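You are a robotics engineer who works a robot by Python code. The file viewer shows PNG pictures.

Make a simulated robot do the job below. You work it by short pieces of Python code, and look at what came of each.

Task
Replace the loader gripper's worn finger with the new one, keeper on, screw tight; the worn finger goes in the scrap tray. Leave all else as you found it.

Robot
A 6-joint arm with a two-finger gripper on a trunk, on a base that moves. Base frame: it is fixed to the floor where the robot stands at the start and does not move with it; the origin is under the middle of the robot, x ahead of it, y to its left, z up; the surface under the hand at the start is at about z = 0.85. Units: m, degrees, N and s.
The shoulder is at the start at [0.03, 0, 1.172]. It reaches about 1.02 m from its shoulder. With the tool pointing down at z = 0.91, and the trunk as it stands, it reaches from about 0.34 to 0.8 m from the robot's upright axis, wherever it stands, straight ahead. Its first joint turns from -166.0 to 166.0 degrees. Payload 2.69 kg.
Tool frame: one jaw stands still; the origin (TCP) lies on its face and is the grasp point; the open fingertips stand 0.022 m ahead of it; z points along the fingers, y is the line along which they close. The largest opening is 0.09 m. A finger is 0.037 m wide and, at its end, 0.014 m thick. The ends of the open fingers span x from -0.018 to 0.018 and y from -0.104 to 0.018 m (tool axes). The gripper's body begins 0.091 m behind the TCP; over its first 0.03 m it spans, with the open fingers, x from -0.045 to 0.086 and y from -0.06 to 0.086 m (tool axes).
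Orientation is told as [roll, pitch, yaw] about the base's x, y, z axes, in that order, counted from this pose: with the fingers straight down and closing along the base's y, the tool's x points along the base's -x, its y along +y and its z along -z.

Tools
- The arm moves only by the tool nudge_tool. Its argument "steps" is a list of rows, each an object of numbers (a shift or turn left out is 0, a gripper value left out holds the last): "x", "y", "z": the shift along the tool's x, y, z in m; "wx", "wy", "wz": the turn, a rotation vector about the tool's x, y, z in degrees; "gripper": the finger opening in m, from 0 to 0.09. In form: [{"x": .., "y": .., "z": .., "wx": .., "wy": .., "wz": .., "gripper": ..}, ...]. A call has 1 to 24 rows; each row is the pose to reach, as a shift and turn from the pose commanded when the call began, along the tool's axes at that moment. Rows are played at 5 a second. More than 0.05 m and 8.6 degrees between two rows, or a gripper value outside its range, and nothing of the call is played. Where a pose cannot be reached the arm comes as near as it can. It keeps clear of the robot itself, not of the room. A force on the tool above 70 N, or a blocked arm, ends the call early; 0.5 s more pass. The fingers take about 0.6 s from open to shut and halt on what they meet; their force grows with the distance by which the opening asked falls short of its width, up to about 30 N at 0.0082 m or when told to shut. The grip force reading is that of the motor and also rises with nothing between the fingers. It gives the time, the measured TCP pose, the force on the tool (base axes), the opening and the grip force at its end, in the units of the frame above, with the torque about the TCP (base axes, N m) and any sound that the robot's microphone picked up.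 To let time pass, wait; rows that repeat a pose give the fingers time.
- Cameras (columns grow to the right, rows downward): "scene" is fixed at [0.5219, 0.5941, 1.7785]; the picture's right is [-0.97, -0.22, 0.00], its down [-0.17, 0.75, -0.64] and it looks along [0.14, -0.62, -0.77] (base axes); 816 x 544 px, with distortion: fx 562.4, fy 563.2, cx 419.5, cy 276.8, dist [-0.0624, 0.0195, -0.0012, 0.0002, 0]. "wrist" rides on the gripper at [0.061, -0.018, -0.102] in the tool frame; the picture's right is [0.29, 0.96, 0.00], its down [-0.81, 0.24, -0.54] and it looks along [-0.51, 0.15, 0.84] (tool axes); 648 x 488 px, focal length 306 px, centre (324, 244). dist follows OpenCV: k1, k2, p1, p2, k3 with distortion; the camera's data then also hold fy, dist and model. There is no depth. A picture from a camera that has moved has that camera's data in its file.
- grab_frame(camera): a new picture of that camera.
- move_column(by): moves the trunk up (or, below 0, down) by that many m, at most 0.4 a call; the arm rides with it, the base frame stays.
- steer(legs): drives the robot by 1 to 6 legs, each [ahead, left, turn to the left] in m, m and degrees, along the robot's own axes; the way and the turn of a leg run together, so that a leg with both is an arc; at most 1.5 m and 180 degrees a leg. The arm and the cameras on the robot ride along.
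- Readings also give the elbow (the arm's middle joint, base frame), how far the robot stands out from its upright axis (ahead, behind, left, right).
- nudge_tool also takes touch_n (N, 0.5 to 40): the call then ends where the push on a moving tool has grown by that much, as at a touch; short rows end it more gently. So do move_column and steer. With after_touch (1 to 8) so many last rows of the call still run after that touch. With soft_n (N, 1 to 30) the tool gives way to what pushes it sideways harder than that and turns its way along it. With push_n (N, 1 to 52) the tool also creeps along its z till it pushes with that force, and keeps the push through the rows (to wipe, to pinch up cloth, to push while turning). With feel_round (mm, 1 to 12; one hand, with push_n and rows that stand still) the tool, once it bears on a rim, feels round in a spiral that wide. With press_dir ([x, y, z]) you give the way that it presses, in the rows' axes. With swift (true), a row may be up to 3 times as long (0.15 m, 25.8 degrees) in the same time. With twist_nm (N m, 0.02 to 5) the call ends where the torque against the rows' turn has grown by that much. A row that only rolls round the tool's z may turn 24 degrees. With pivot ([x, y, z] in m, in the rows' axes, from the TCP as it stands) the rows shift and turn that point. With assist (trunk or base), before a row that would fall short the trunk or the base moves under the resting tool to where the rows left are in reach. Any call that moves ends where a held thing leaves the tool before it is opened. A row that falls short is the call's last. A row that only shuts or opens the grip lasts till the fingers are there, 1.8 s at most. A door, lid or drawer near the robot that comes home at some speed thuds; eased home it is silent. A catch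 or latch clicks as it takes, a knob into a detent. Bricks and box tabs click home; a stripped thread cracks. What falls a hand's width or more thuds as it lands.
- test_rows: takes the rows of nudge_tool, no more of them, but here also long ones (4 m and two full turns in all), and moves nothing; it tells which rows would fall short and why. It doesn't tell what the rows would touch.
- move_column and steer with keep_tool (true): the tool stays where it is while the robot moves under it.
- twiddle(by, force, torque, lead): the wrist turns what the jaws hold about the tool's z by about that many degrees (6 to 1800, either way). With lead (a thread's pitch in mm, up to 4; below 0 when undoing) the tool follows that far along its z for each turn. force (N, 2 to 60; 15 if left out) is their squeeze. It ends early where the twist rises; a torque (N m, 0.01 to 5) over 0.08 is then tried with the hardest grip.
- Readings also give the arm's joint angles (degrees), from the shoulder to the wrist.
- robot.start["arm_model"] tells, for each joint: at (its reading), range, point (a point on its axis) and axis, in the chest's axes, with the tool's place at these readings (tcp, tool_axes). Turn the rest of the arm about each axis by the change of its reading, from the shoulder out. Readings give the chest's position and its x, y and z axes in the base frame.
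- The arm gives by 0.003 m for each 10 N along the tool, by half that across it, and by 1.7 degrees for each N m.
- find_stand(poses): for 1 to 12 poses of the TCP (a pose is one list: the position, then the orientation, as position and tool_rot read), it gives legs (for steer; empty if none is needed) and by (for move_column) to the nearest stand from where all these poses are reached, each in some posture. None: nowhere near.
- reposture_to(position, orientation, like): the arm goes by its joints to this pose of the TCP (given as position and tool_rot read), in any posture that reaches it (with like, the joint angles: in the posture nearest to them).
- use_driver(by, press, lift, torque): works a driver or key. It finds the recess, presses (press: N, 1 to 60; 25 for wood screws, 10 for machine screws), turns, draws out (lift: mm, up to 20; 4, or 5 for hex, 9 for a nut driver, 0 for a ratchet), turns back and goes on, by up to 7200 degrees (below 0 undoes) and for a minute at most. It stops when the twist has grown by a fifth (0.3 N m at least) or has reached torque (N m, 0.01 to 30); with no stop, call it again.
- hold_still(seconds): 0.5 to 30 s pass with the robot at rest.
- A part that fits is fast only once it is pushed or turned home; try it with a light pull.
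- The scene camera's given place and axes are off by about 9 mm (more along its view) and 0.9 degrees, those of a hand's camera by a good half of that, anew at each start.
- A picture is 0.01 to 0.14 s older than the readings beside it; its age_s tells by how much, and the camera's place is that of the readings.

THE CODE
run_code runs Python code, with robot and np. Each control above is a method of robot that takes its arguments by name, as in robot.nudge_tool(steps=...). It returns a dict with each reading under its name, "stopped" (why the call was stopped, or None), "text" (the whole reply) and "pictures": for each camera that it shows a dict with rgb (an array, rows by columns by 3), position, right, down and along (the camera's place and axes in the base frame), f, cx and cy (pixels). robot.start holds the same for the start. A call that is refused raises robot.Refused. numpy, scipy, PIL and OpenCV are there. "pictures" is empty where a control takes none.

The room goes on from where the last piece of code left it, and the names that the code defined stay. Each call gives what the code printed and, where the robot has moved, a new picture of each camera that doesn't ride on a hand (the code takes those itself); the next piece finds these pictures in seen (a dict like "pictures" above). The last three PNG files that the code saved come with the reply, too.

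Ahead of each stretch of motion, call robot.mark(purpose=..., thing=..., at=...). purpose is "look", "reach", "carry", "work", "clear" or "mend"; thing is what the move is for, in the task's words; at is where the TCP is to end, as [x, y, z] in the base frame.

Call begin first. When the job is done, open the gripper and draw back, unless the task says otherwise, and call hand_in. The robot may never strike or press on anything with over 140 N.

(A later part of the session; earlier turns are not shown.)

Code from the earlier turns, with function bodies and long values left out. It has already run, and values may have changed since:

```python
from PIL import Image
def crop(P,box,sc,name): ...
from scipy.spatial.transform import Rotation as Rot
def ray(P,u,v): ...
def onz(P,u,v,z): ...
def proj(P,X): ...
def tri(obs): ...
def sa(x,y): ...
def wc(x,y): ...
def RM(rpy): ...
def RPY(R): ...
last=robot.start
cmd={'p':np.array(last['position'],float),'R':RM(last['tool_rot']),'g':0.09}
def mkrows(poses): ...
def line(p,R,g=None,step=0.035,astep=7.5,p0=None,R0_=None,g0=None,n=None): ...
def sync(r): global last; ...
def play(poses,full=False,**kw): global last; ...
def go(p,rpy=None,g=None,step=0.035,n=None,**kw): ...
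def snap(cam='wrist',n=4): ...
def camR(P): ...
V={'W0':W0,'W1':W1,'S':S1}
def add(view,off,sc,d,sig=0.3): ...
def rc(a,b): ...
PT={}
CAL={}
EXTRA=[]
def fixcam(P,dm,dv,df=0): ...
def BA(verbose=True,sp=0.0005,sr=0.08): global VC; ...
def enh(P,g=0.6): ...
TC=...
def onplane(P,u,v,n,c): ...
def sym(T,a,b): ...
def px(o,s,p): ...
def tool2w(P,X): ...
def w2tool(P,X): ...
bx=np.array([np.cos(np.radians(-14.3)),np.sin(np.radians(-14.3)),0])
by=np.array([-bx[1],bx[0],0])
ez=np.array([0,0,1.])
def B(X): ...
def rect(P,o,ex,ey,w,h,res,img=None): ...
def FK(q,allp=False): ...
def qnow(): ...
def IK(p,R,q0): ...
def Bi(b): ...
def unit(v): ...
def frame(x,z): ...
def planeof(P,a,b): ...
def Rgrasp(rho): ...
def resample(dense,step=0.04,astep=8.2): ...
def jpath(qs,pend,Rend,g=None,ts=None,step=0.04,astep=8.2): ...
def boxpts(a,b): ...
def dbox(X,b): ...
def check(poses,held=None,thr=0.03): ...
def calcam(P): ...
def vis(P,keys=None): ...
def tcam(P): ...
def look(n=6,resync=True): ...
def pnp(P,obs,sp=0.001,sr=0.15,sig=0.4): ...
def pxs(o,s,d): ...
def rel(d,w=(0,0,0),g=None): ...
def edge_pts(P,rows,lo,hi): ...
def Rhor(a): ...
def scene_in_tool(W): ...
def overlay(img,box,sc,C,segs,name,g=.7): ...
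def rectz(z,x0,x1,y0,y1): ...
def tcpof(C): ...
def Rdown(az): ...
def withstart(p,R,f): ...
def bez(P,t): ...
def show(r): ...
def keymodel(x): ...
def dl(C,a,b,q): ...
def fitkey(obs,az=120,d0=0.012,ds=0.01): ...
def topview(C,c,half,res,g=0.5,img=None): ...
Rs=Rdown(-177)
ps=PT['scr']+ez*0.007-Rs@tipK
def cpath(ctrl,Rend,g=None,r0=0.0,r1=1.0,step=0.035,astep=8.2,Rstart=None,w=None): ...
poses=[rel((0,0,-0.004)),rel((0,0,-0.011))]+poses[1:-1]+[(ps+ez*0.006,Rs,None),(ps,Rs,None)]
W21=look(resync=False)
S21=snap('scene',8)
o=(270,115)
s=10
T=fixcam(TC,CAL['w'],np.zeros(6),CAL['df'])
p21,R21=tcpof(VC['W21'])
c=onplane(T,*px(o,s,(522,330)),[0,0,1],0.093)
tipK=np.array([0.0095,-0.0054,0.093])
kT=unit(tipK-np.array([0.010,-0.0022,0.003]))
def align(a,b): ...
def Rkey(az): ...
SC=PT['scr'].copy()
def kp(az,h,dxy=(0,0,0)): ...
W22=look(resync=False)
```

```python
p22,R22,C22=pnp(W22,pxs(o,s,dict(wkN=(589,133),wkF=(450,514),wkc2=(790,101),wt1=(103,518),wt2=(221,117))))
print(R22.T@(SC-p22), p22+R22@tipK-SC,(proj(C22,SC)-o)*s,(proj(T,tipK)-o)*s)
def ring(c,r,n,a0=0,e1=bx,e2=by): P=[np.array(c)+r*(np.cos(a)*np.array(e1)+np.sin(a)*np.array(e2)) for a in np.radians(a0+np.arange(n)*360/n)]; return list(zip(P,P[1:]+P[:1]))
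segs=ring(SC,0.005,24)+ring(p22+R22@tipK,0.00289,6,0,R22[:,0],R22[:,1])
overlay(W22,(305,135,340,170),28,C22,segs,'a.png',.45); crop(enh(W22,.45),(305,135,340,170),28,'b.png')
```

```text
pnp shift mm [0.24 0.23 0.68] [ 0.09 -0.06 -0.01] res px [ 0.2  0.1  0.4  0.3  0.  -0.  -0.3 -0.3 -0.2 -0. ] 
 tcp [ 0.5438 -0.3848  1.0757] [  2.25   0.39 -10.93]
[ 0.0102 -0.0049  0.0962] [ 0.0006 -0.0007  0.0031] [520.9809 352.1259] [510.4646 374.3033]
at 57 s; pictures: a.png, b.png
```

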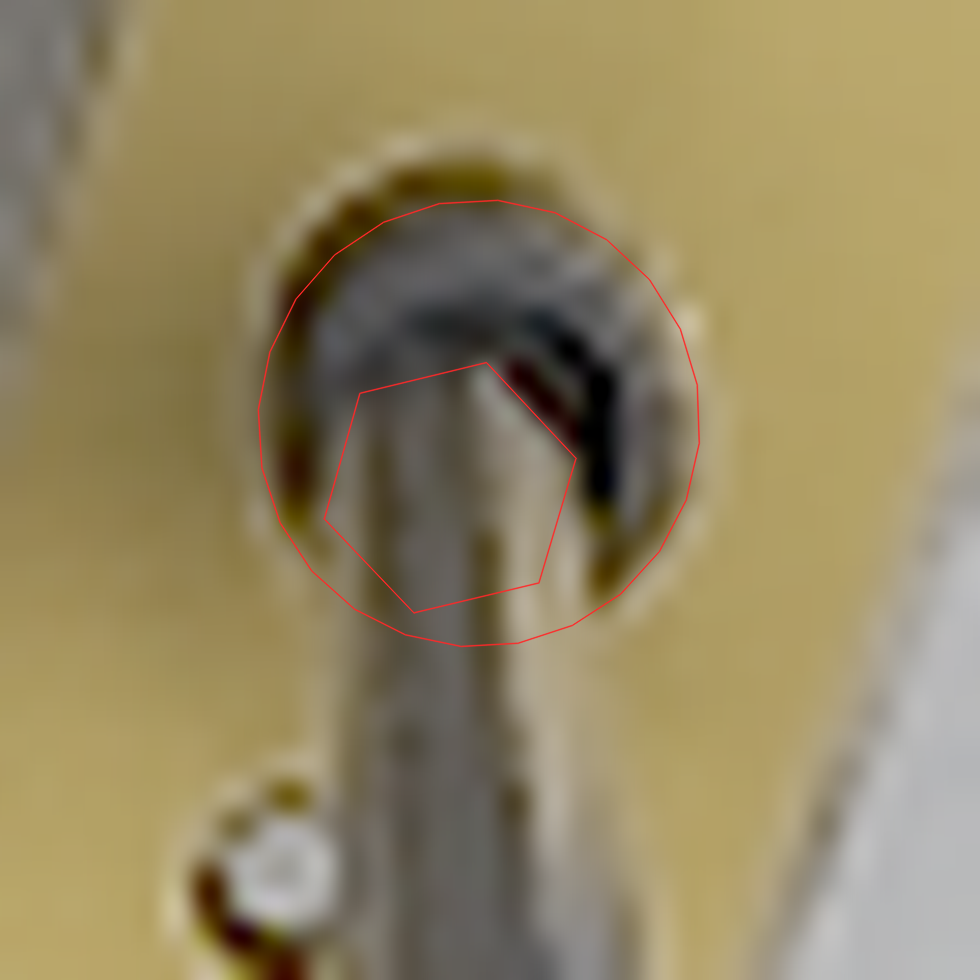

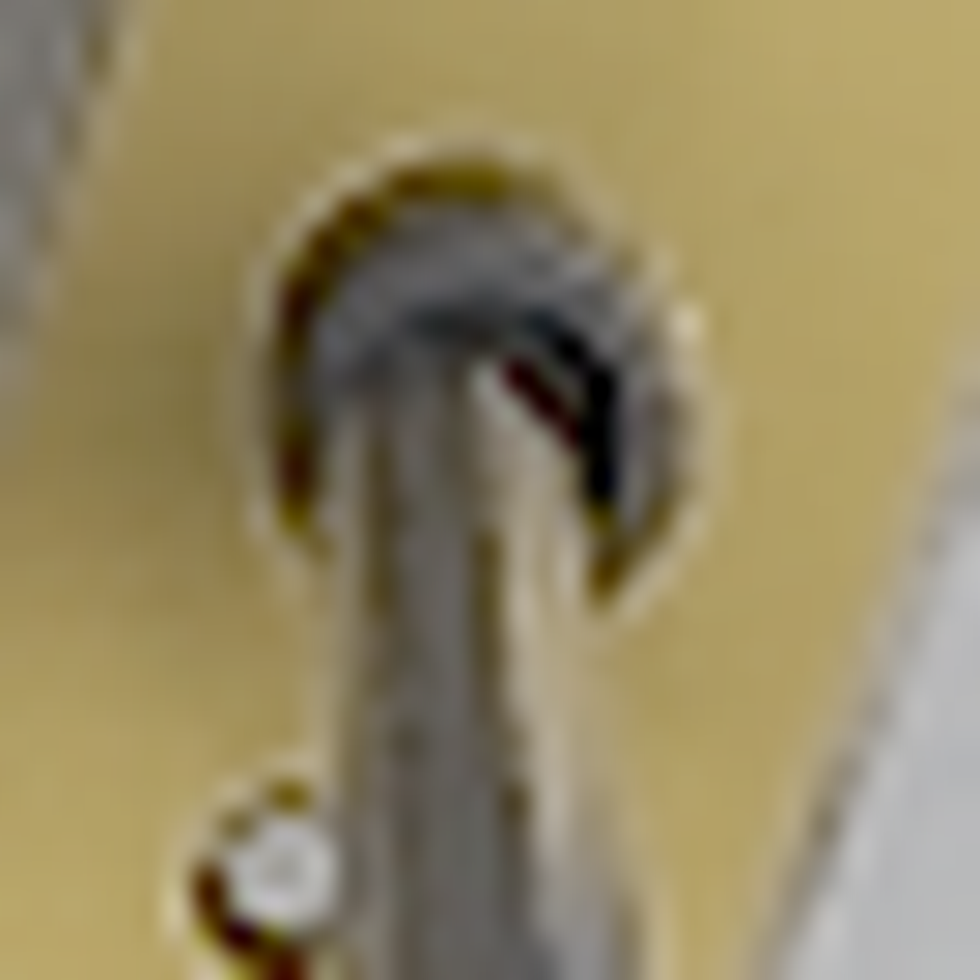

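```python
cmd['p']=p22-ez*0.0007; cmd['R']=Rkey(-177)
d=cmd['R']@np.array([0.0009,0.0004,0]); d[2]=0
r=play([(cmd['p']+d-ez*h,cmd['R'],None) for h in np.arange(0,0.0085,0.0008)],touch_n=4)
W23=look(resync=False); crop(enh(W23,.6),(270,115,380,205),10,'b.png')
print('tip height over head',(W23['p']+W23['R']@tipK-SC))
```

```text
{'time_s': 59.4, 'position': [0.5421, -0.3838, 1.0706], 'tool_rot': [2.2, 0.4, -10.9], 'wrist_force': [0.4, 1.6, 2.3], 'torque': [0.04, 0.01, -0.01], 'grip_width': 0.0051, 'grip_force': 28.4, 'joint angles': [37.6, 40.4, 0.0, 78.0, 2.1, 62.8, -27.6]} ["stopped in row 10: the force on the tool changed by as much as was asked; the commanded pose now lies on the row's line, as far along as the tool got"]
cam-tcp [ 0.5419 -0.3853  1.0713] [  2.26   0.34 -10.89] minus cmd mm [-0.25 -1.48  0.65] [ 0.05 -0.07  0.01] minus reading [-0.2 -1.5  0.7]
tip height over head [-0.0012 -0.0012 -0.0013]
at 59 s; pictures: scene, b.png
```

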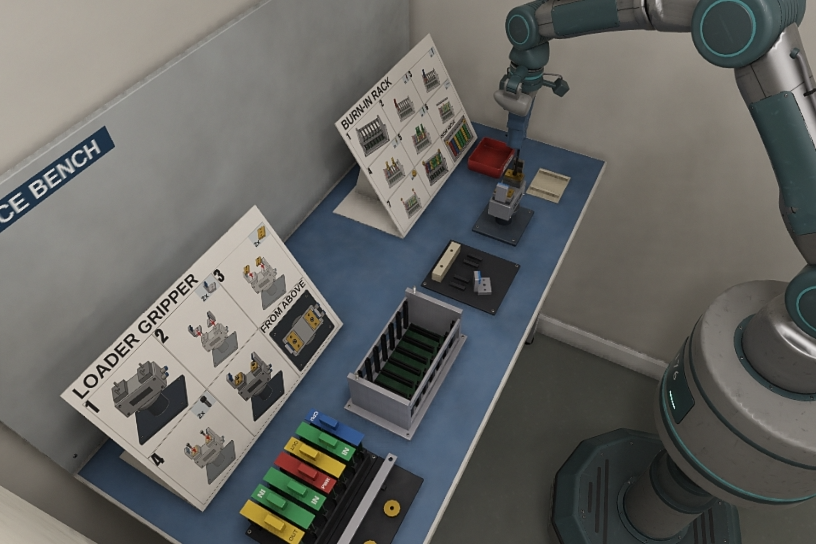

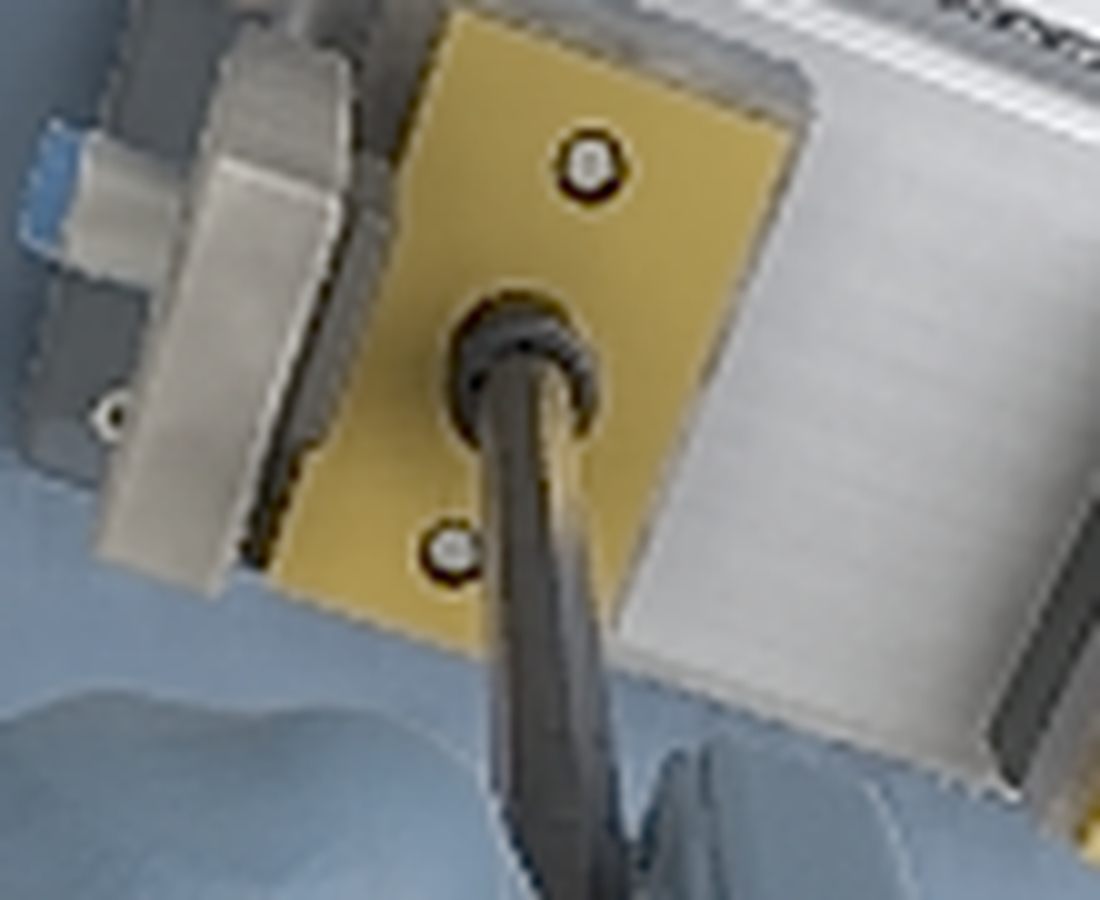

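```python
p23,R23,C23=pnp(W23,pxs(o,s,dict(wkN=(591,166),wkF=(451,553),wkc2=(794,133),wkc1=(451,13),wt1=(97,555),wt2=(217,158))))
axT=R23.T@(SC-p23); print(axT)
cmd['p']=p23.copy(); cmd['R']=Rkey(-177)
def turn(deg,dz=0,c=None):
    c=SC if c is None else c
    Z=Rot.from_rotvec(ez*np.radians(deg)).as_matrix(); return (c+Z@(cmd['p']-c)+ez*dz,Z@cmd['R'],None)
def axtorque(r):
    F=np.array(r.get('mean force') or r['wrist_force']); return (np.array(r['torque'])+np.cross(cmd['p']-SC,F))[2]
r=play([turn(a,-0.001) for a in (1,3,5,7,9,11,13)],twist_nm=0.55); print(axtorque(r))
W24=look(3,resync=False); crop(enh(W24,.6),(250,115,390,300),6,'b.png')
```

```text
pnp shift mm [0.39 0.28 0.97] [ 0.06 -0.03 -0.  ] res px [ 0.1  0.2  0.2 -0.  -0.   0.2  0.2 -0.4 -0.2  0.3 -0.1 -0.1] 
 tcp [ 0.5423 -0.3849  1.0723] [  2.32   0.31 -10.89]
[ 0.0089 -0.0045  0.0928]
{'time_s': 61.1, 'position': [0.5418, -0.3803, 1.0711], 'tool_rot': [2.0, 0.5, 1.6], 'wrist_force': [0.4, 0.1, 4.1], 'torque': [-0.03, 0.02, -0.07], 'grip_width': 0.0051, 'grip_force': 28.5, 'joint angles': [37.1, 40.3, 0.0, 78.2, 1.5, 62.9, -39.5]} []
-0.06951086336044258
cam-tcp [ 0.5426 -0.3813  1.072 ] [1.91 0.38 1.71] minus cmd mm [0.26 1.46 0.7 ] [-0.13  0.06  0.  ] minus reading [ 0.8 -1.   0.9]
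at 61 s; pictures: scene, b.png
```

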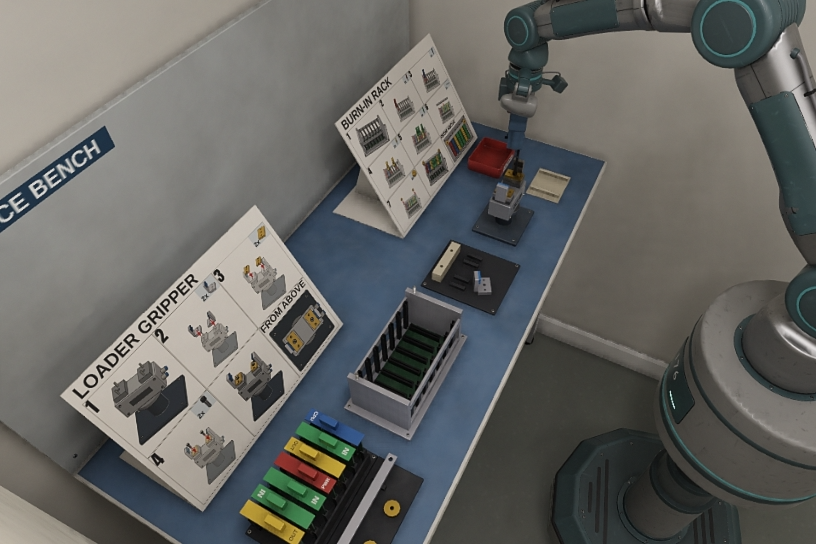

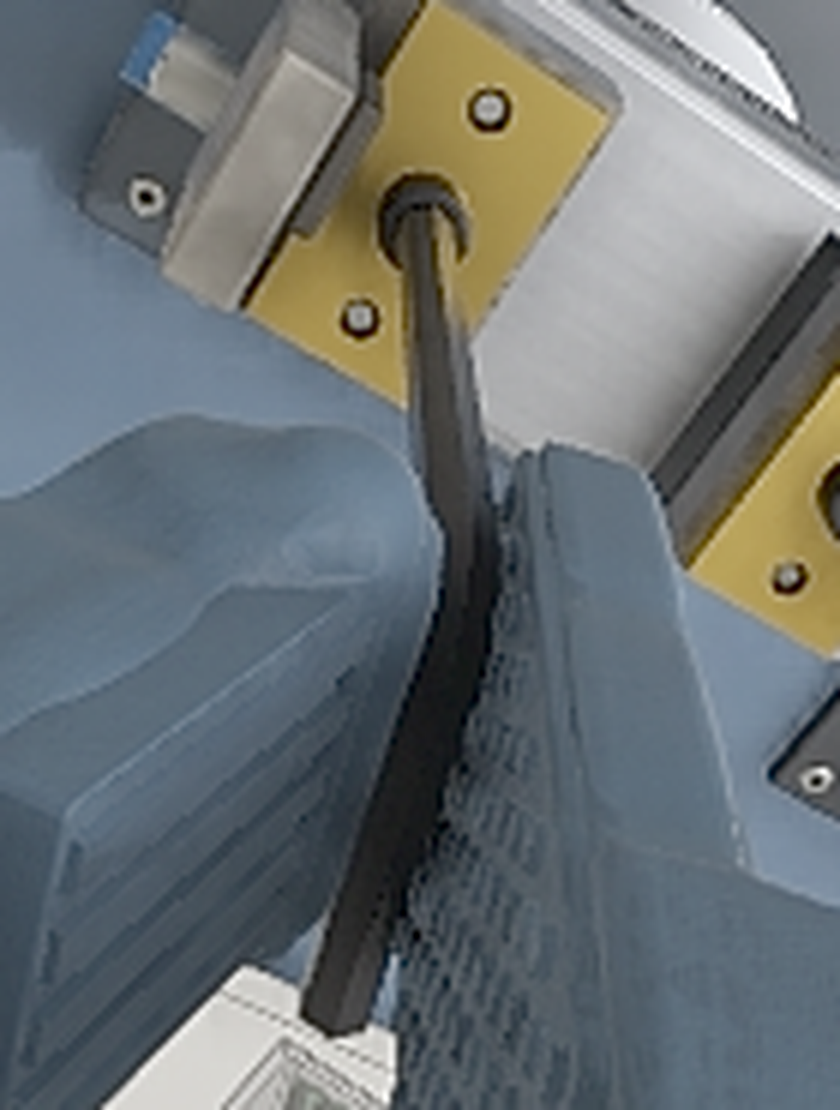

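```python
for i in range(3):
    r=play([turn(a) for a in (2,4,6,8)],twist_nm=0.5); tq=axtorque(r); print(tq)
    if r['stopped'] or abs(tq)>0.5: break
W24=look(3,resync=False); crop(enh(W24,.6),(250,115,390,300),6,'b.png')
```

```text
{'time_s': 62.2, 'position': [0.5427, -0.379, 1.0705], 'tool_rot': [2.2, 0.6, 9.5], 'wrist_force': [0.5, -0.5, 3.9], 'torque': [0.01, 0.06, -0.03], 'grip_width': 0.0051, 'grip_force': 28.8, 'joint angles': [36.9, 40.4, 0.0, 78.0, 1.2, 63.4, -46.9]} []
-0.03577371381403002
{'time_s': 63.3, 'position': [0.5423, -0.3785, 1.0705], 'tool_rot': [2.4, 0.5, 17.7], 'wrist_force': [0.2, 0.6, 3.4], 'torque': [0.02, 0.04, -0.03], 'grip_width': 0.0051, 'grip_force': 28.7, 'joint angles': [36.9, 40.5, 0.0, 77.9, 1.1, 63.7, -55.1]} []
-0.02550901537363744
{'time_s': 64.4, 'position': [0.5403, -0.3771, 1.0703], 'tool_rot': [2.4, 0.4, 25.7], 'wrist_force': [0.1, -0.4, 4.0], 'torque': [-0.01, 0.03, 0.0], 'grip_width': 0.0051, 'grip_force': 28.1, 'joint angles': [36.8, 40.3, 0.0, 78.2, 0.9, 63.6, -62.9]} []
-0.003728567705547298
cam-tcp [ 0.5417 -0.3788  1.0715] [ 2.4   0.36 25.86] minus cmd mm [0.7  0.3  0.21] [0.31 0.2  0.16] minus reading [ 1.4 -1.7  1.2]
at 64 s; pictures: scene, b.png
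```

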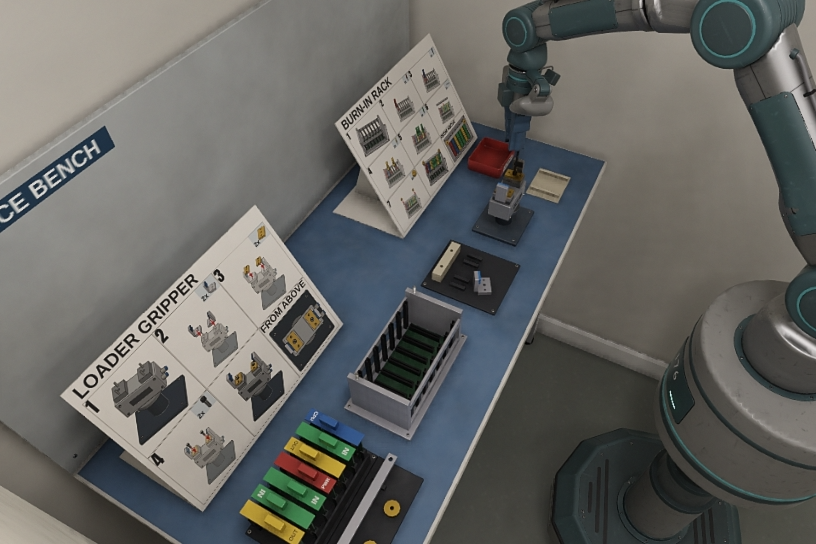

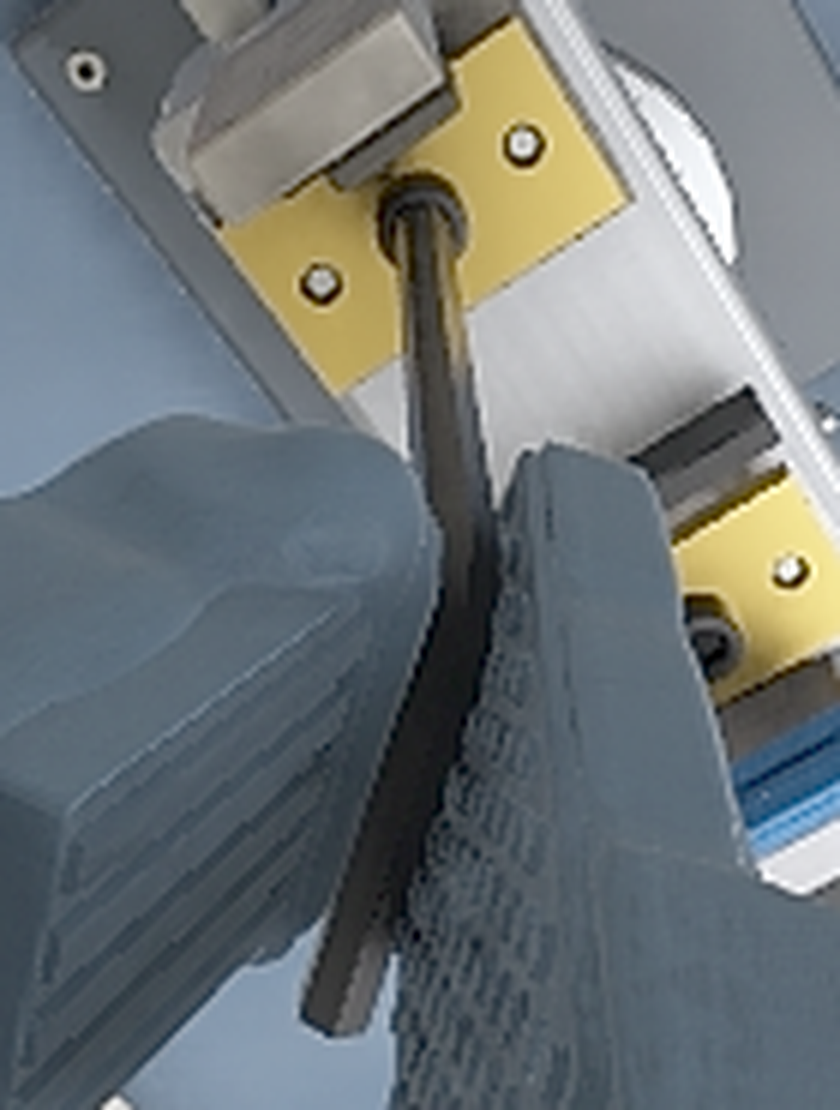

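```python
def mkrows_pivot(poses,piv):
    rows=mkrows([(p+R@piv-cmd['R']@piv,R,g) for p,R,g in poses]); return rows
def playturn(seq,**kw):
    # seq: (degrees about the screw's axis, rise) from the present command; rotation vectors may exceed 180
    global last
    piv=cmd['R'].T@(SC-cmd['p']); up=cmd['R'].T@ez
    rows=[dict(zip(('x','y','z','wx','wy','wz'),map(float,np.r_[up*dz,up*a]))) for a,dz in seq]
    r=robot.nudge_tool(steps=rows,pivot=piv.tolist(),**kw); last=r
    if r['stopped']: sync(r)
    else: cmd['p'],cmd['R'],_=turn(*seq[-1])
    show(r); return r
TOT=37-5
r=playturn([(a,a/360*0.001) for a in np.linspace(0,98,9)[1:]],swift=True); TOT+=98; print(axtorque(r))
Wa=look(3,resync=False)
r=playturn([(-3,0.003),(-4,0.007),(-5,0.007)]+[(-a,0.007) for a in np.linspace(5,304,14)[1:]]+[(-304,0.006)],swift=True)
W25=look(4,resync=False); crop(enh(Wa,.45),(300,130,345,175),20,'a.png');crop(enh(W25,.45),(300,130,345,175),20,'b.png')
```

```text
{'time_s': 66.3, 'position': [0.5283, -0.3751, 1.071], 'tool_rot': [2.3, 0.2, 123.6], 'wrist_force': [-1.1, 0.2, 4.6], 'torque': [-0.04, 0.06, 0.01], 'grip_width': 0.0051, 'grip_force': 29.1, 'joint angles': [36.2, 37.7, 0.0, 82.9, -2.6, 59.9, -158.5]} []
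0.016910730473276896
cam-tcp [ 0.527  -0.3769  1.0726] [  2.27   0.11 123.71] minus cmd mm [ 0.   -0.33  1.05] [0.05 0.31 0.  ] minus reading [-1.3 -1.8  1.6]
{'time_s': 70.2, 'position': [0.5235, -0.3826, 1.0763], 'tool_rot': [2.0, 0.1, -180.0], 'wrist_force': [-0.3, -0.1, -0.1], 'torque': [0.01, 0.0, 0.01], 'grip_width': 0.0051, 'grip_force': 28.7, 'joint angles': [37.3, 36.4, 0.0, 84.3, -1.7, 57.7, 143.6]} []
cam-tcp [ 0.5238 -0.3842  1.0776] [   1.93    0.12 -179.93] minus cmd mm [0.34 0.46 0.01] [0.1  0.2  0.37] minus reading [ 0.3 -1.6  1.3]
at 70 s; pictures: scene, a.png, b.png
```

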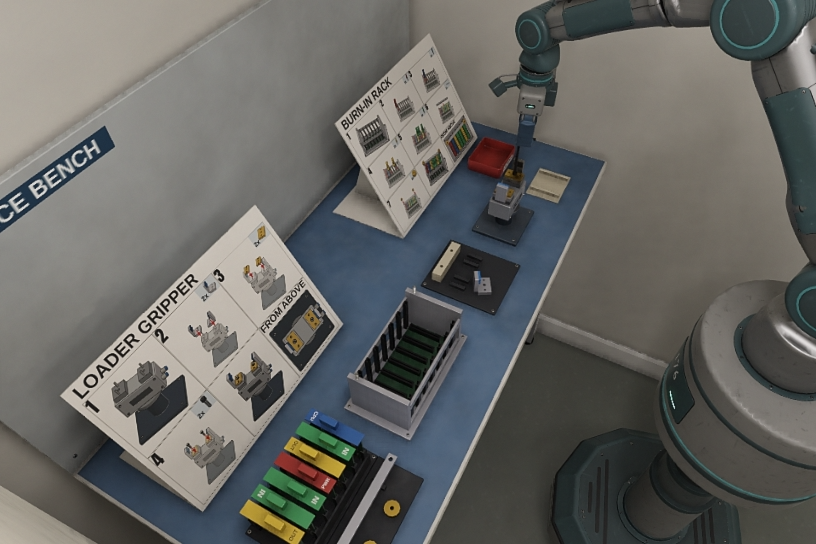

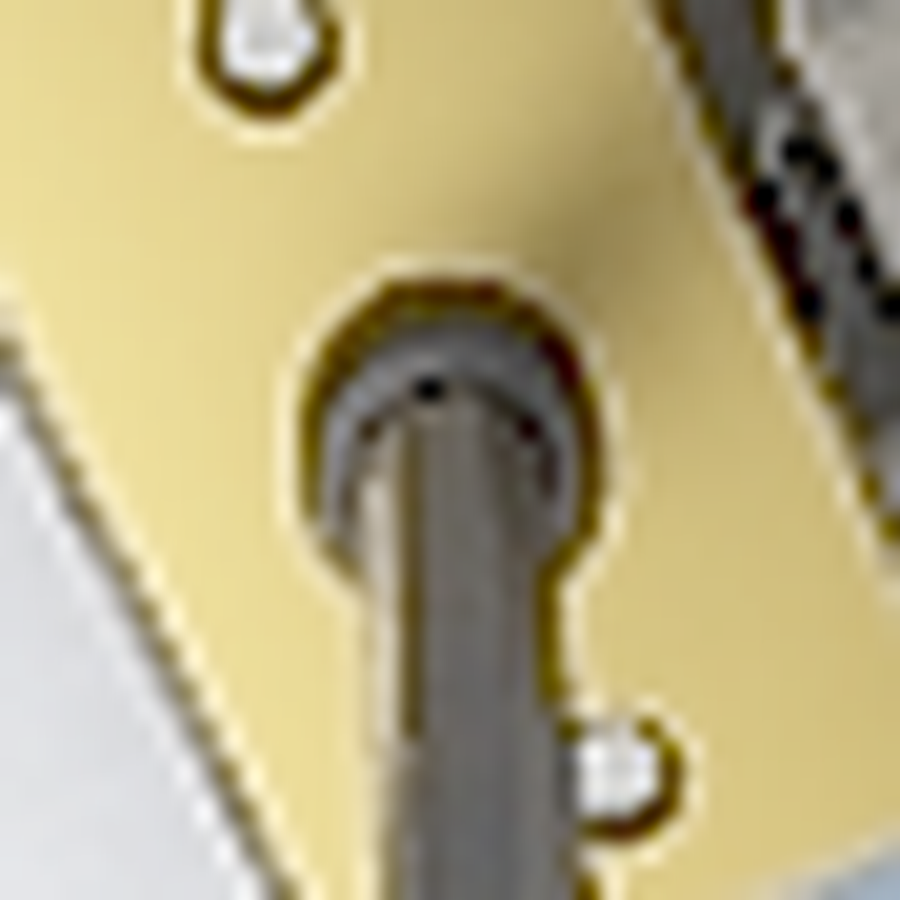

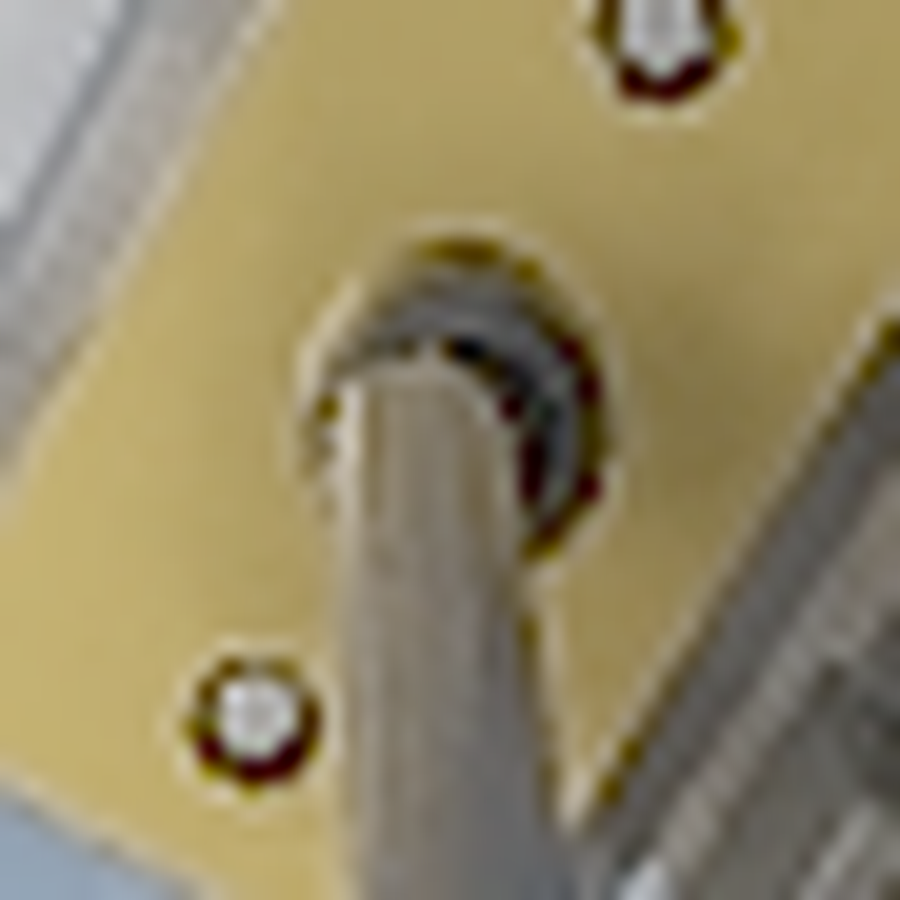

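```python
d=cmd['R']@np.array([0.0003,0.00095,0]); d[2]=0
r=play([(cmd['p']+d-ez*h,cmd['R'],None) for h in (0.0005,0.002,0.0035,0.005,0.006)])
Wa=look(3,resync=False); crop(enh(Wa,.45),(300,130,345,175),20,'a.png')
if r['wrist_force'][2]<7.5:
    r=playturn([(a,a/360*0.001) for a in np.linspace(0,304,17)[1:]],swift=True); TOT+=300; print(axtorque(r))
    Wb=look(3,resync=False); crop(enh(Wb,.45),(300,130,345,175),20,'b.png')
```

```text
{'time_s': 71.3, 'position': [0.5241, -0.3838, 1.0706], 'tool_rot': [2.0, 0.1, -179.8], 'wrist_force': [-0.4, -0.2, 2.4], 'torque': [-0.03, 0.01, 0.01], 'grip_width': 0.0051, 'grip_force': 28.4, 'joint angles': [37.2, 37.0, 0.0, 84.2, -1.9, 57.4, 143.6]} []
cam-tcp [ 0.5245 -0.3852  1.0728] [   1.98    0.02 -179.76] minus cmd mm [0.73 0.45 1.24] [0.05 0.3  0.53] minus reading [ 0.4 -1.4  2.2]
{'time_s': 75.0, 'position': [0.5266, -0.3751, 1.0723], 'tool_rot': [2.1, 0.0, 124.0], 'wrist_force': [-0.9, -0.6, 4.9], 'torque': [-0.03, 0.07, -0.01], 'grip_width': 0.0051, 'grip_force': 28.5, 'joint angles': [36.3, 37.7, 0.0, 82.9, -2.4, 60.0, -159.0]} []
-0.00014862073823748538
cam-tcp [ 0.5265 -0.3751  1.0726] [  2.31  -0.05 123.97] minus cmd mm [0.13 2.19 0.19] [0.15 0.43 0.26] minus reading [-0.1 -0.   0.3]
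at 75 s; pictures: scene, a.png, b.png
```

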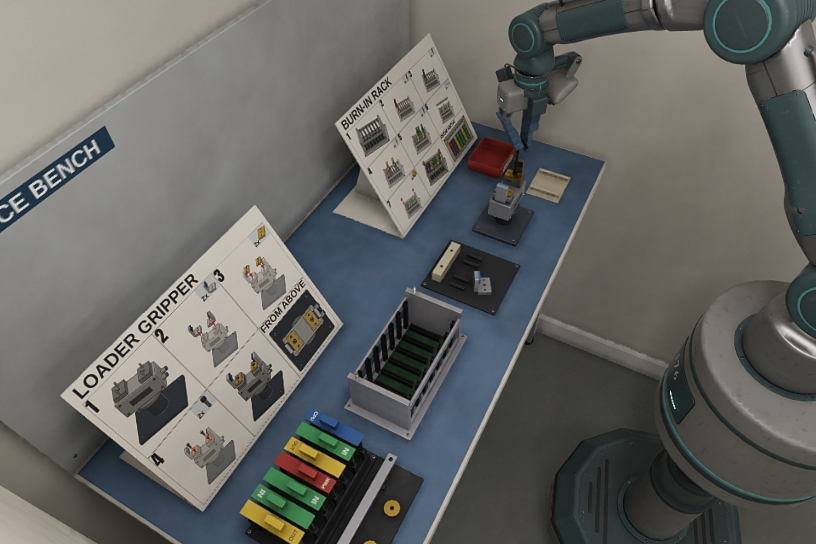

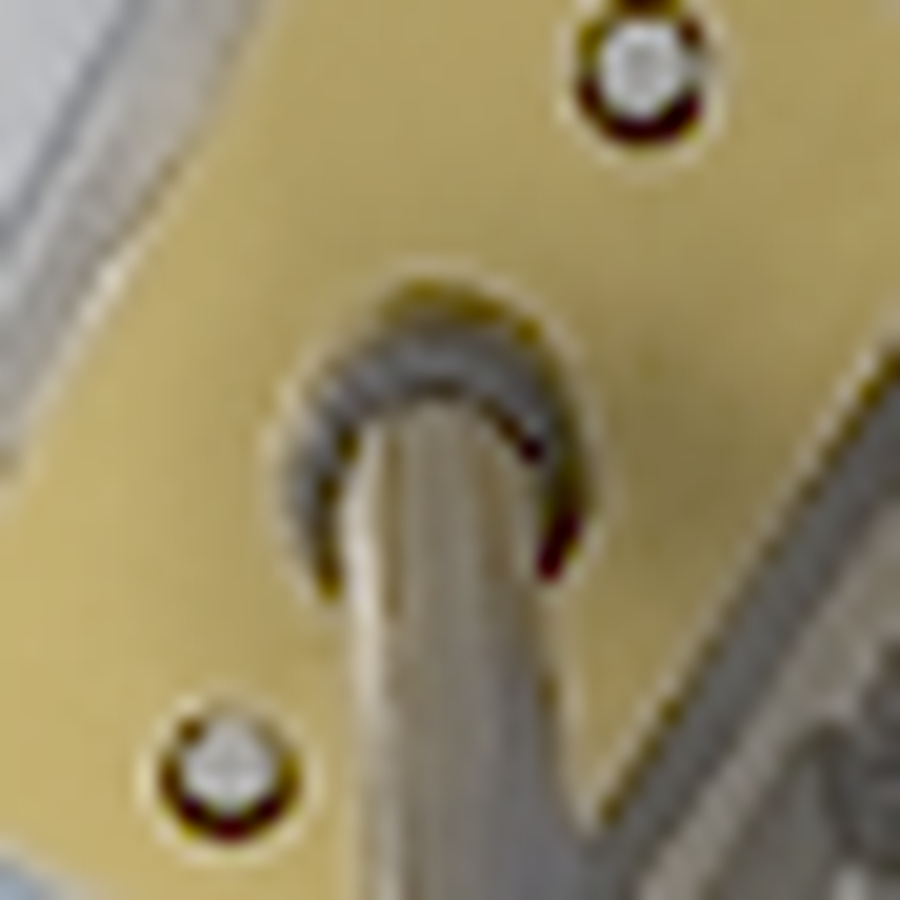

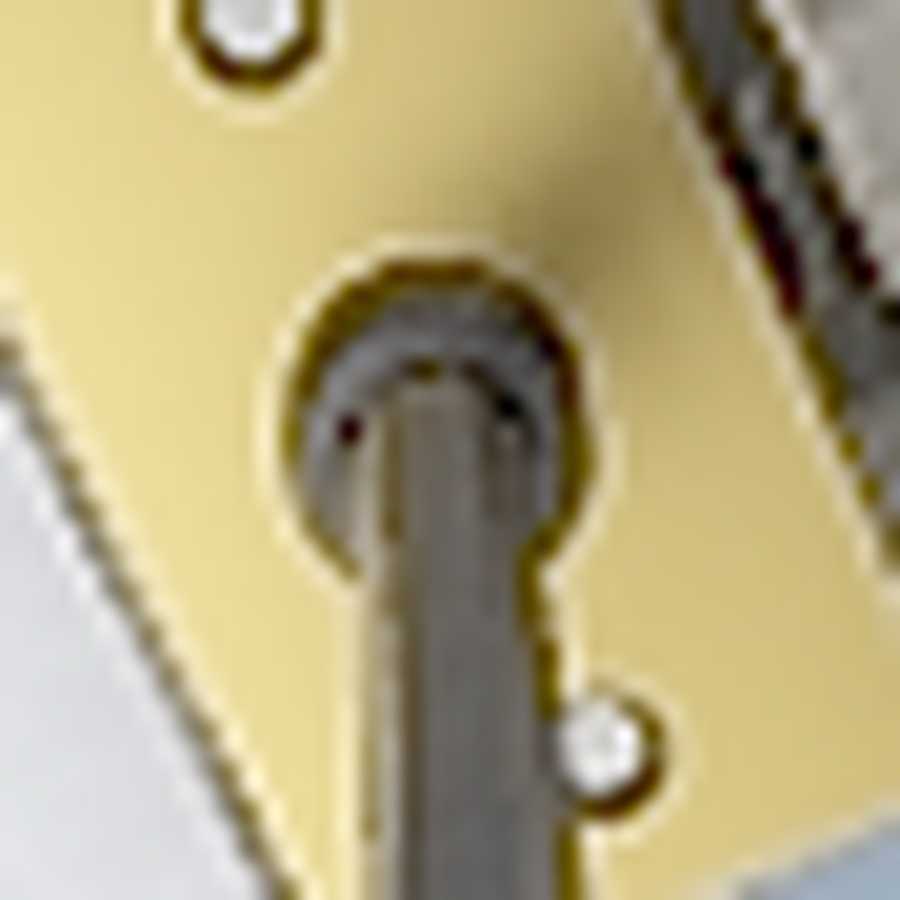

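```python
def back(sgn=-1,A=304,end=0.0):
    return playturn([(sgn*3,0.003),(sgn*4,0.007),(sgn*5,0.007)]+[(sgn*a,0.007) for a in np.linspace(5,A,14)[1:]]+[(sgn*A,h+end) for h in (0.0055,0.004,0.0025,0.001,0)],swift=True)
def tile(Ws,box,sc,name,g=.45,cols=4):
    ims=[np.array(Image.fromarray(enh(w,g)).crop(box).resize(((box[2]-box[0])*sc,(box[3]-box[1])*sc),Image.LANCZOS)) for w in Ws]
    while len(ims)%cols: ims.append(ims[0]*0)
    Image.fromarray(np.vstack([np.hstack(ims[i:i+cols]) for i in range(0,len(ims),cols)])).save(name)
Ws=[Wa,Wb]
def undo_cycles(n):
    global TOT
    for i in range(n):
        r=back(); Ws.append(snap(n=3))
        if r['stopped'] or r['wrist_force'][2]>7: print('not seated?'); return
        r=playturn([(a,a/360*0.001*300/304) for a in np.linspace(0,304,15)[1:]],swift=True); TOT+=300; Ws.append(snap(n=3)); print('turned',TOT)
        if r['stopped'] or r['wrist_force'][2]<2.5 or r['wrist_force'][2]>9: return
undo_cycles(4)
tile(Ws,(298,126,346,180),6,'a.png')
```

```text
{'time_s': 79.3, 'position': [0.5237, -0.3845, 1.072], 'tool_rot': [2.0, 0.1, -179.8], 'wrist_force': [-0.6, -0.5, 2.0], 'torque': [-0.03, 0.0, -0.03], 'grip_width': 0.0051, 'grip_force': 29.1, 'joint angles': [37.3, 36.9, 0.0, 84.3, -1.9, 57.4, 143.6]} []
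{'time_s': 82.6, 'position': [0.5261, -0.375, 1.0725], 'tool_rot': [1.8, 0.2, 124.1], 'wrist_force': [-0.4, -0.3, 4.7], 'torque': [-0.06, 0.02, -0.02], 'grip_width': 0.0051, 'grip_force': 28.1, 'joint angles': [36.5, 37.4, 0.0, 83.2, -2.1, 59.6, -159.5]} []
turned 730
{'time_s': 87.0, 'position': [0.5238, -0.3848, 1.0758], 'tool_rot': [1.9, 0.0, 179.8], 'wrist_force': [-1.6, 0.3, 8.6], 'torque': [0.03, 0.11, 0.02], 'grip_width': 0.0051, 'grip_force': 28.8, 'joint angles': [37.3, 37.0, 0.0, 83.4, -1.8, 58.3, 143.8]} []
not seated?
at 87 s; pictures: scene, a.png
```

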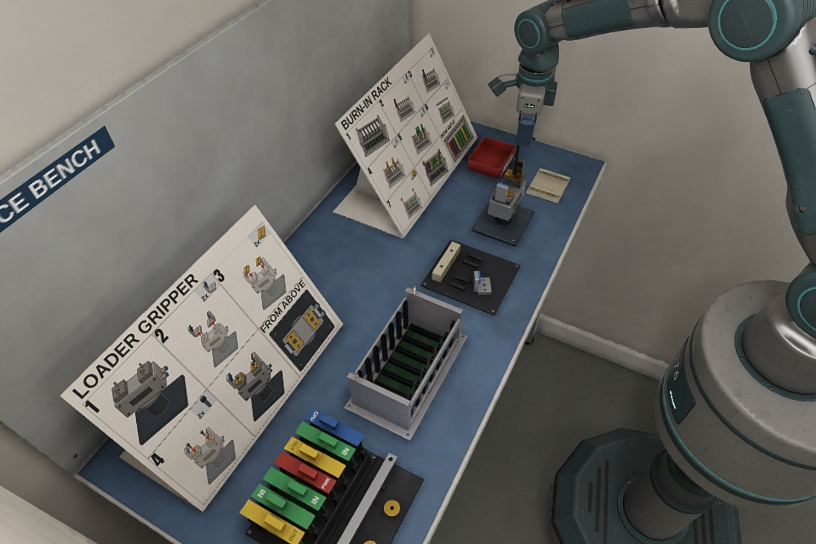

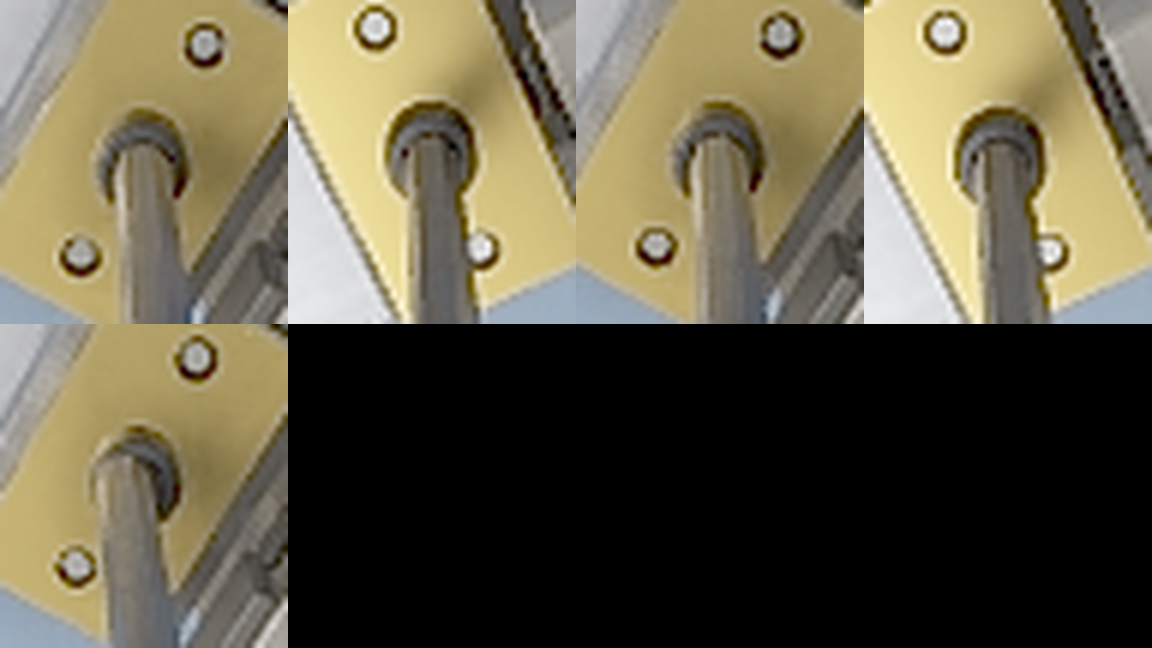

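```python
def span(P,v,u0=308,u1=336):
    a=P['rgb'][v-1:v+2].astype(float).mean(0); y=(a[:,0]+a[:,1])/2-a[:,2]*0.7
    seg=y[u0:u1]; lo=np.percentile(seg,12); hi=np.percentile(seg,80); th=(lo+hi)/2; c=int(np.argmin(np.convolve(seg,np.ones(5),'same')[6:-6]))+6
    l=c
    while l>0 and seg[l]<th: l-=1
    r_=c
    while r_<len(seg)-1 and seg[r_]<th: r_+=1
    L=u0+l+0.5+(seg[l]-th)/(seg[l]-seg[l+1]); R_=u0+r_+0.5-(seg[r_]-th)/(seg[r_]-seg[r_-1]); return round((L+R_)/2,2),round(R_-L,1)
for w in [W25,Ws[0],Ws[2],Ws[4]]: print(span(w,152),span(w,163),span(w,175))
robot.mark(purpose='mend',thing="screw",at=cmd['p'].tolist())
r=play([(cmd['p']+ez*0.005,cmd['R'],None)]); Wa=snap(); print(span(Wa,152),span(Wa,163),span(Wa,175))
tile([W25,Ws[2],Ws[4],Wa],(290,126,350,300),5,'a.png')
```

```text
(np.float64(325.1), np.float64(13.5)) (np.float64(322.65), np.float64(9.0)) (np.float64(331.02), np.float64(25.3))
(np.float64(324.61), np.float64(11.4)) (np.float64(323.74), np.float64(9.2)) (np.float64(323.82), np.float64(9.5))
(np.float64(325.71), np.float64(9.3)) (np.float64(323.83), np.float64(8.9)) (np.float64(311.24), np.float64(-16.4))
(np.float64(323.8), np.float64(10.2)) (np.float64(320.19), np.float64(9.7)) (np.float64(314.67), np.float64(-3.3))
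{'time_s': 87.3, 'position': [0.524, -0.3846, 1.0759], 'tool_rot': [1.8, 0.0, 179.8], 'wrist_force': [-0.7, 0.0, 0.3], 'torque': [-0.01, 0.01, -0.01], 'grip_width': 0.0051, 'grip_force': 28.3, 'joint angles': [37.3, 36.9, 0.0, 83.5, -1.7, 58.4, 143.9]} []
(np.float64(324.14), np.float64(10.0)) (np.float64(320.31), np.float64(9.9)) (np.float64(252.7), np.float64(-127.2))
at 87 s; pictures: scene, a.png
```

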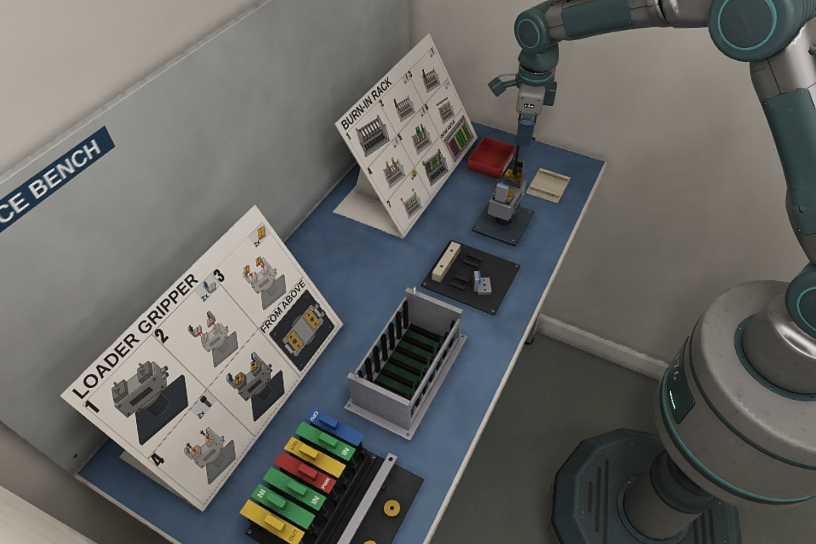

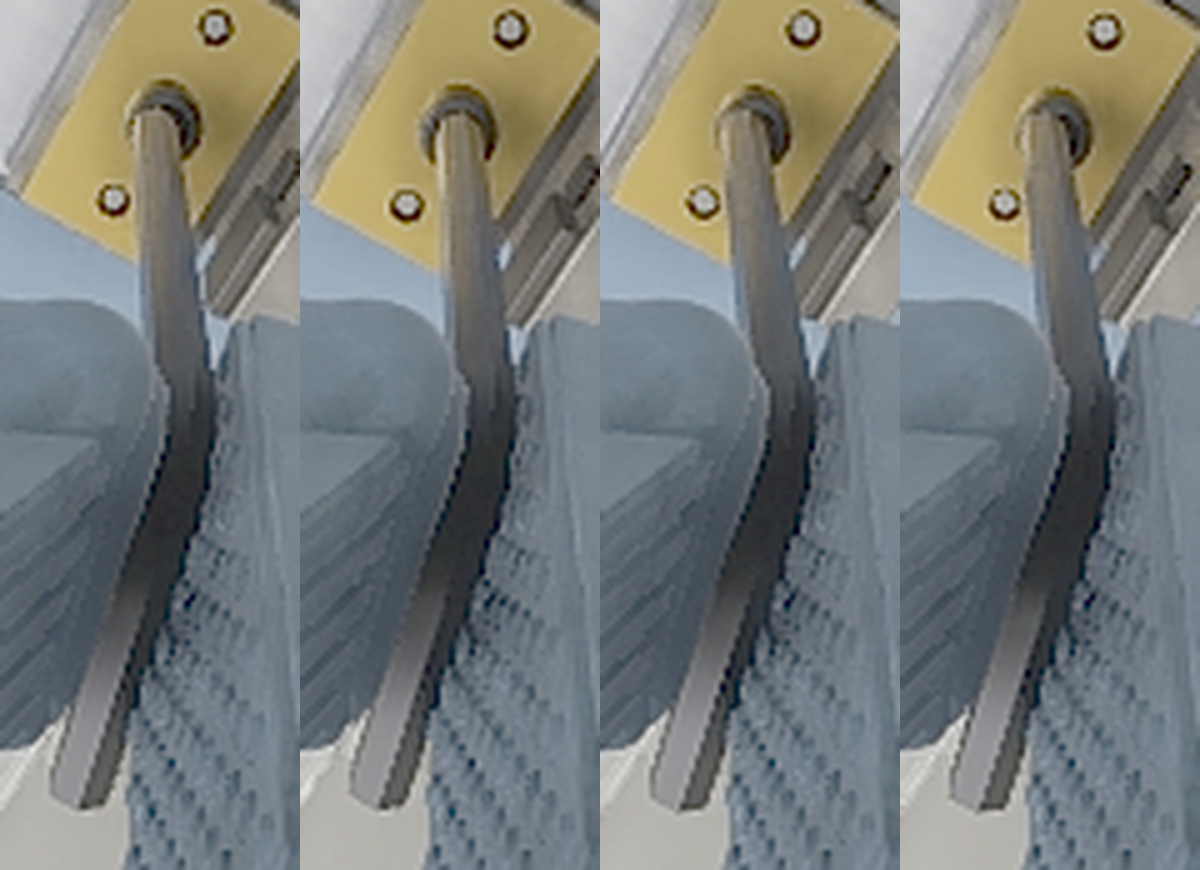

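```python
def blob(P,u,v,rad=5):
    a=P['rgb'].astype(float)
    for it in range(4):
        u0,v0=int(round(u))-8,int(round(v))-8; A=a[v0:v0+16,u0:u0+16]; y=(A[...,0]+A[...,1])/2-A[...,2]
        yy,xx=np.mgrid[v0:v0+16,u0:u0+16]+0.5; m=(xx-u)**2+(yy-v)**2<(rad+1)**2
        w=np.clip(np.percentile(y,70)*0.8-y,0,None)*m; u,v=(w*xx).sum()/w.sum(),(w*yy).sum()/w.sum()
    return np.array([u,v])
def camat(p,R):
    C=dict(T); C['position']=p+R@T['position']
    for k in ('right','down','along'): C[k]=R@T[k]
    return C
def measure(P,x0=0.0098):
    C=camat(cmd['p'],cmd['R']); ks=sorted(['wkN','wkF'],key=lambda k:proj(C,PT[k])[1]); k=ks[0]
    q=blob(P,*proj(C,PT[k])); dp=PT[k]-onz(C,*q,PT[k][2])        # where the hand really is, against cmd
    u,w=span(P,163); X=onplane(T,u,163.5,[1,0,0],x0); b=np.array([0.010,-0.0022,0.003]); k_=unit(X-b); tip=b+k_*0.0903
    err=cmd['R'].T@(SC-(cmd['p']+dp+cmd['R']@tip)*1); e=SC-(cmd['p']+dp+cmd['R']@tip); e[2]=0
    return dict(u=u,w=w,dp=dp,tip=tip,k=k_,e=cmd['R'].T@e)
m=measure(Wa); print(m)
sv=cmd['p'].copy(); cmd['p']=sv-ez*0.005; print(measure(Ws[2])); cmd['p']=sv-ez*0.0058; print(measure(Ws[0])); cmd['p']=sv
```

```text
{'u': np.float64(320.31), 'w': np.float64(9.9), 'dp': array([0.001 , 0.0005, 0.    ]), 'tip': array([ 0.0097, -0.007 ,  0.0932]), 'k': array([-0.003 , -0.0532,  0.9986]), 'e': array([-0.0021,  0.0024,  0.0001])}
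{'u': np.float64(323.83), 'w': np.float64(8.9), 'dp': array([-0.0004,  0.0006,  0.    ]), 'tip': array([ 0.0097, -0.0042,  0.0933]), 'k': array([-0.0029, -0.0217,  0.9998]), 'e': array([-0.0007, -0.0004, -0.    ])}
{'u': np.float64(323.74), 'w': np.float64(9.2), 'dp': array([0.0004, 0.0008, 0.    ]), 'tip': array([ 0.0097, -0.0042,  0.0933]), 'k': array([-0.003 , -0.0224,  0.9997]), 'e': array([-0.0015, -0.0001, -0.    ])}
at 87 s; pictures: none, as the robot has not moved
```

```python
def enter(P,h,exref=-0.0013,retilt=True):
    m=measure(P); e=m['e']-np.array([exref,-0.0002,0]); e[0]*=0.8; print('enter',m['u'],m['w'],(m['e']*1e3).round(1),m['tip'])
    if np.linalg.norm(e)>0.004 or not 7.5<m['w']<11.5: print('odd measure'); return None
    d=cmd['R']@e; d[2]=0; tip=cmd['p']+cmd['R']@m['tip']+d
    R=align(cmd['R']@m['k'],-ez)@cmd['R'] if retilt and np.degrees(np.arccos(-(cmd['R']@m['k'])[2]))>0.6 else cmd['R']
    return play([(tip-R@m['tip']-ez*z,R,None) for z in (0,0.0005,h*0.35,h*0.6,h*0.85,h)])
def stroke():
    global TOT
    r=playturn([(a,a/360*0.001*300/304) for a in np.r_[6,np.linspace(20,290,14),304]],swift=True); TOT+=300; Ws.append(snap(n=3)); print('turned',TOT); return r
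def back(sgn=-1,A=304):
    return playturn([(sgn*2,0.003),(sgn*4,0.0075),(sgn*5,0.0075)]+[(sgn*a,0.0075) for a in np.linspace(5,A,14)[1:-1]]+[(sgn*A,0.0065)],swift=True)
robot.mark(purpose='work',thing="screw",at=cmd['p'].tolist())
Ws=[Wa]
r=enter(Wa,0.005); Ws.append(snap(n=3))
if r and r['wrist_force'][2]<6:
    r=stroke()
    if not r['stopped'] and 2.5<r['wrist_force'][2]<9:
        back(); Wa=snap(n=4); Ws.append(Wa); print(measure(Wa))
tile(Ws,(298,126,346,180),6,'a.png')
```

```text
enter 320.31 9.9 [-2.1  2.4  0.1] [ 0.0097 -0.007   0.0932]
{'time_s': 88.6, 'position': [0.5246, -0.385, 1.0718], 'tool_rot': [2.7, 0.3, 179.9], 'wrist_force': [0.2, 0.7, 2.7], 'torque': [0.07, -0.06, 0.01], 'grip_width': 0.0051, 'grip_force': 28.4, 'joint angles': [37.3, 36.6, 0.0, 84.7, -2.3, 56.7, 144.2]} []
{'time_s': 92.3, 'position': [0.5257, -0.3751, 1.0733], 'tool_rot': [2.9, 0.3, 124.3], 'wrist_force': [0.1, 0.3, 4.9], 'torque': [0.0, -0.07, 0.0], 'grip_width': 0.0051, 'grip_force': 28.4, 'joint angles': [36.2, 37.4, 0.0, 83.1, -3.2, 60.1, -158.8]} []
turned 1030
{'time_s': 95.9, 'position': [0.5239, -0.3848, 1.078], 'tool_rot': [2.8, 0.0, -179.7], 'wrist_force': [0.3, 0.2, 0.1], 'torque': [0.03, -0.02, 0.01], 'grip_width': 0.0051, 'grip_force': 28.4, 'joint angles': [37.1, 36.2, 0.0, 84.4, -2.6, 57.5, 144.0]} []
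{'u': np.float64(321.92), 'w': np.float64(6.0), 'dp': array([0.0005, 0.0016, 0.    ]), 'tip': array([ 0.0097, -0.0057,  0.0932]), 'k': array([-0.003 , -0.0387,  0.9992]), 'e': array([-0.001 , -0.0004, -0.    ])}
at 96 s; pictures: scene, a.png
```

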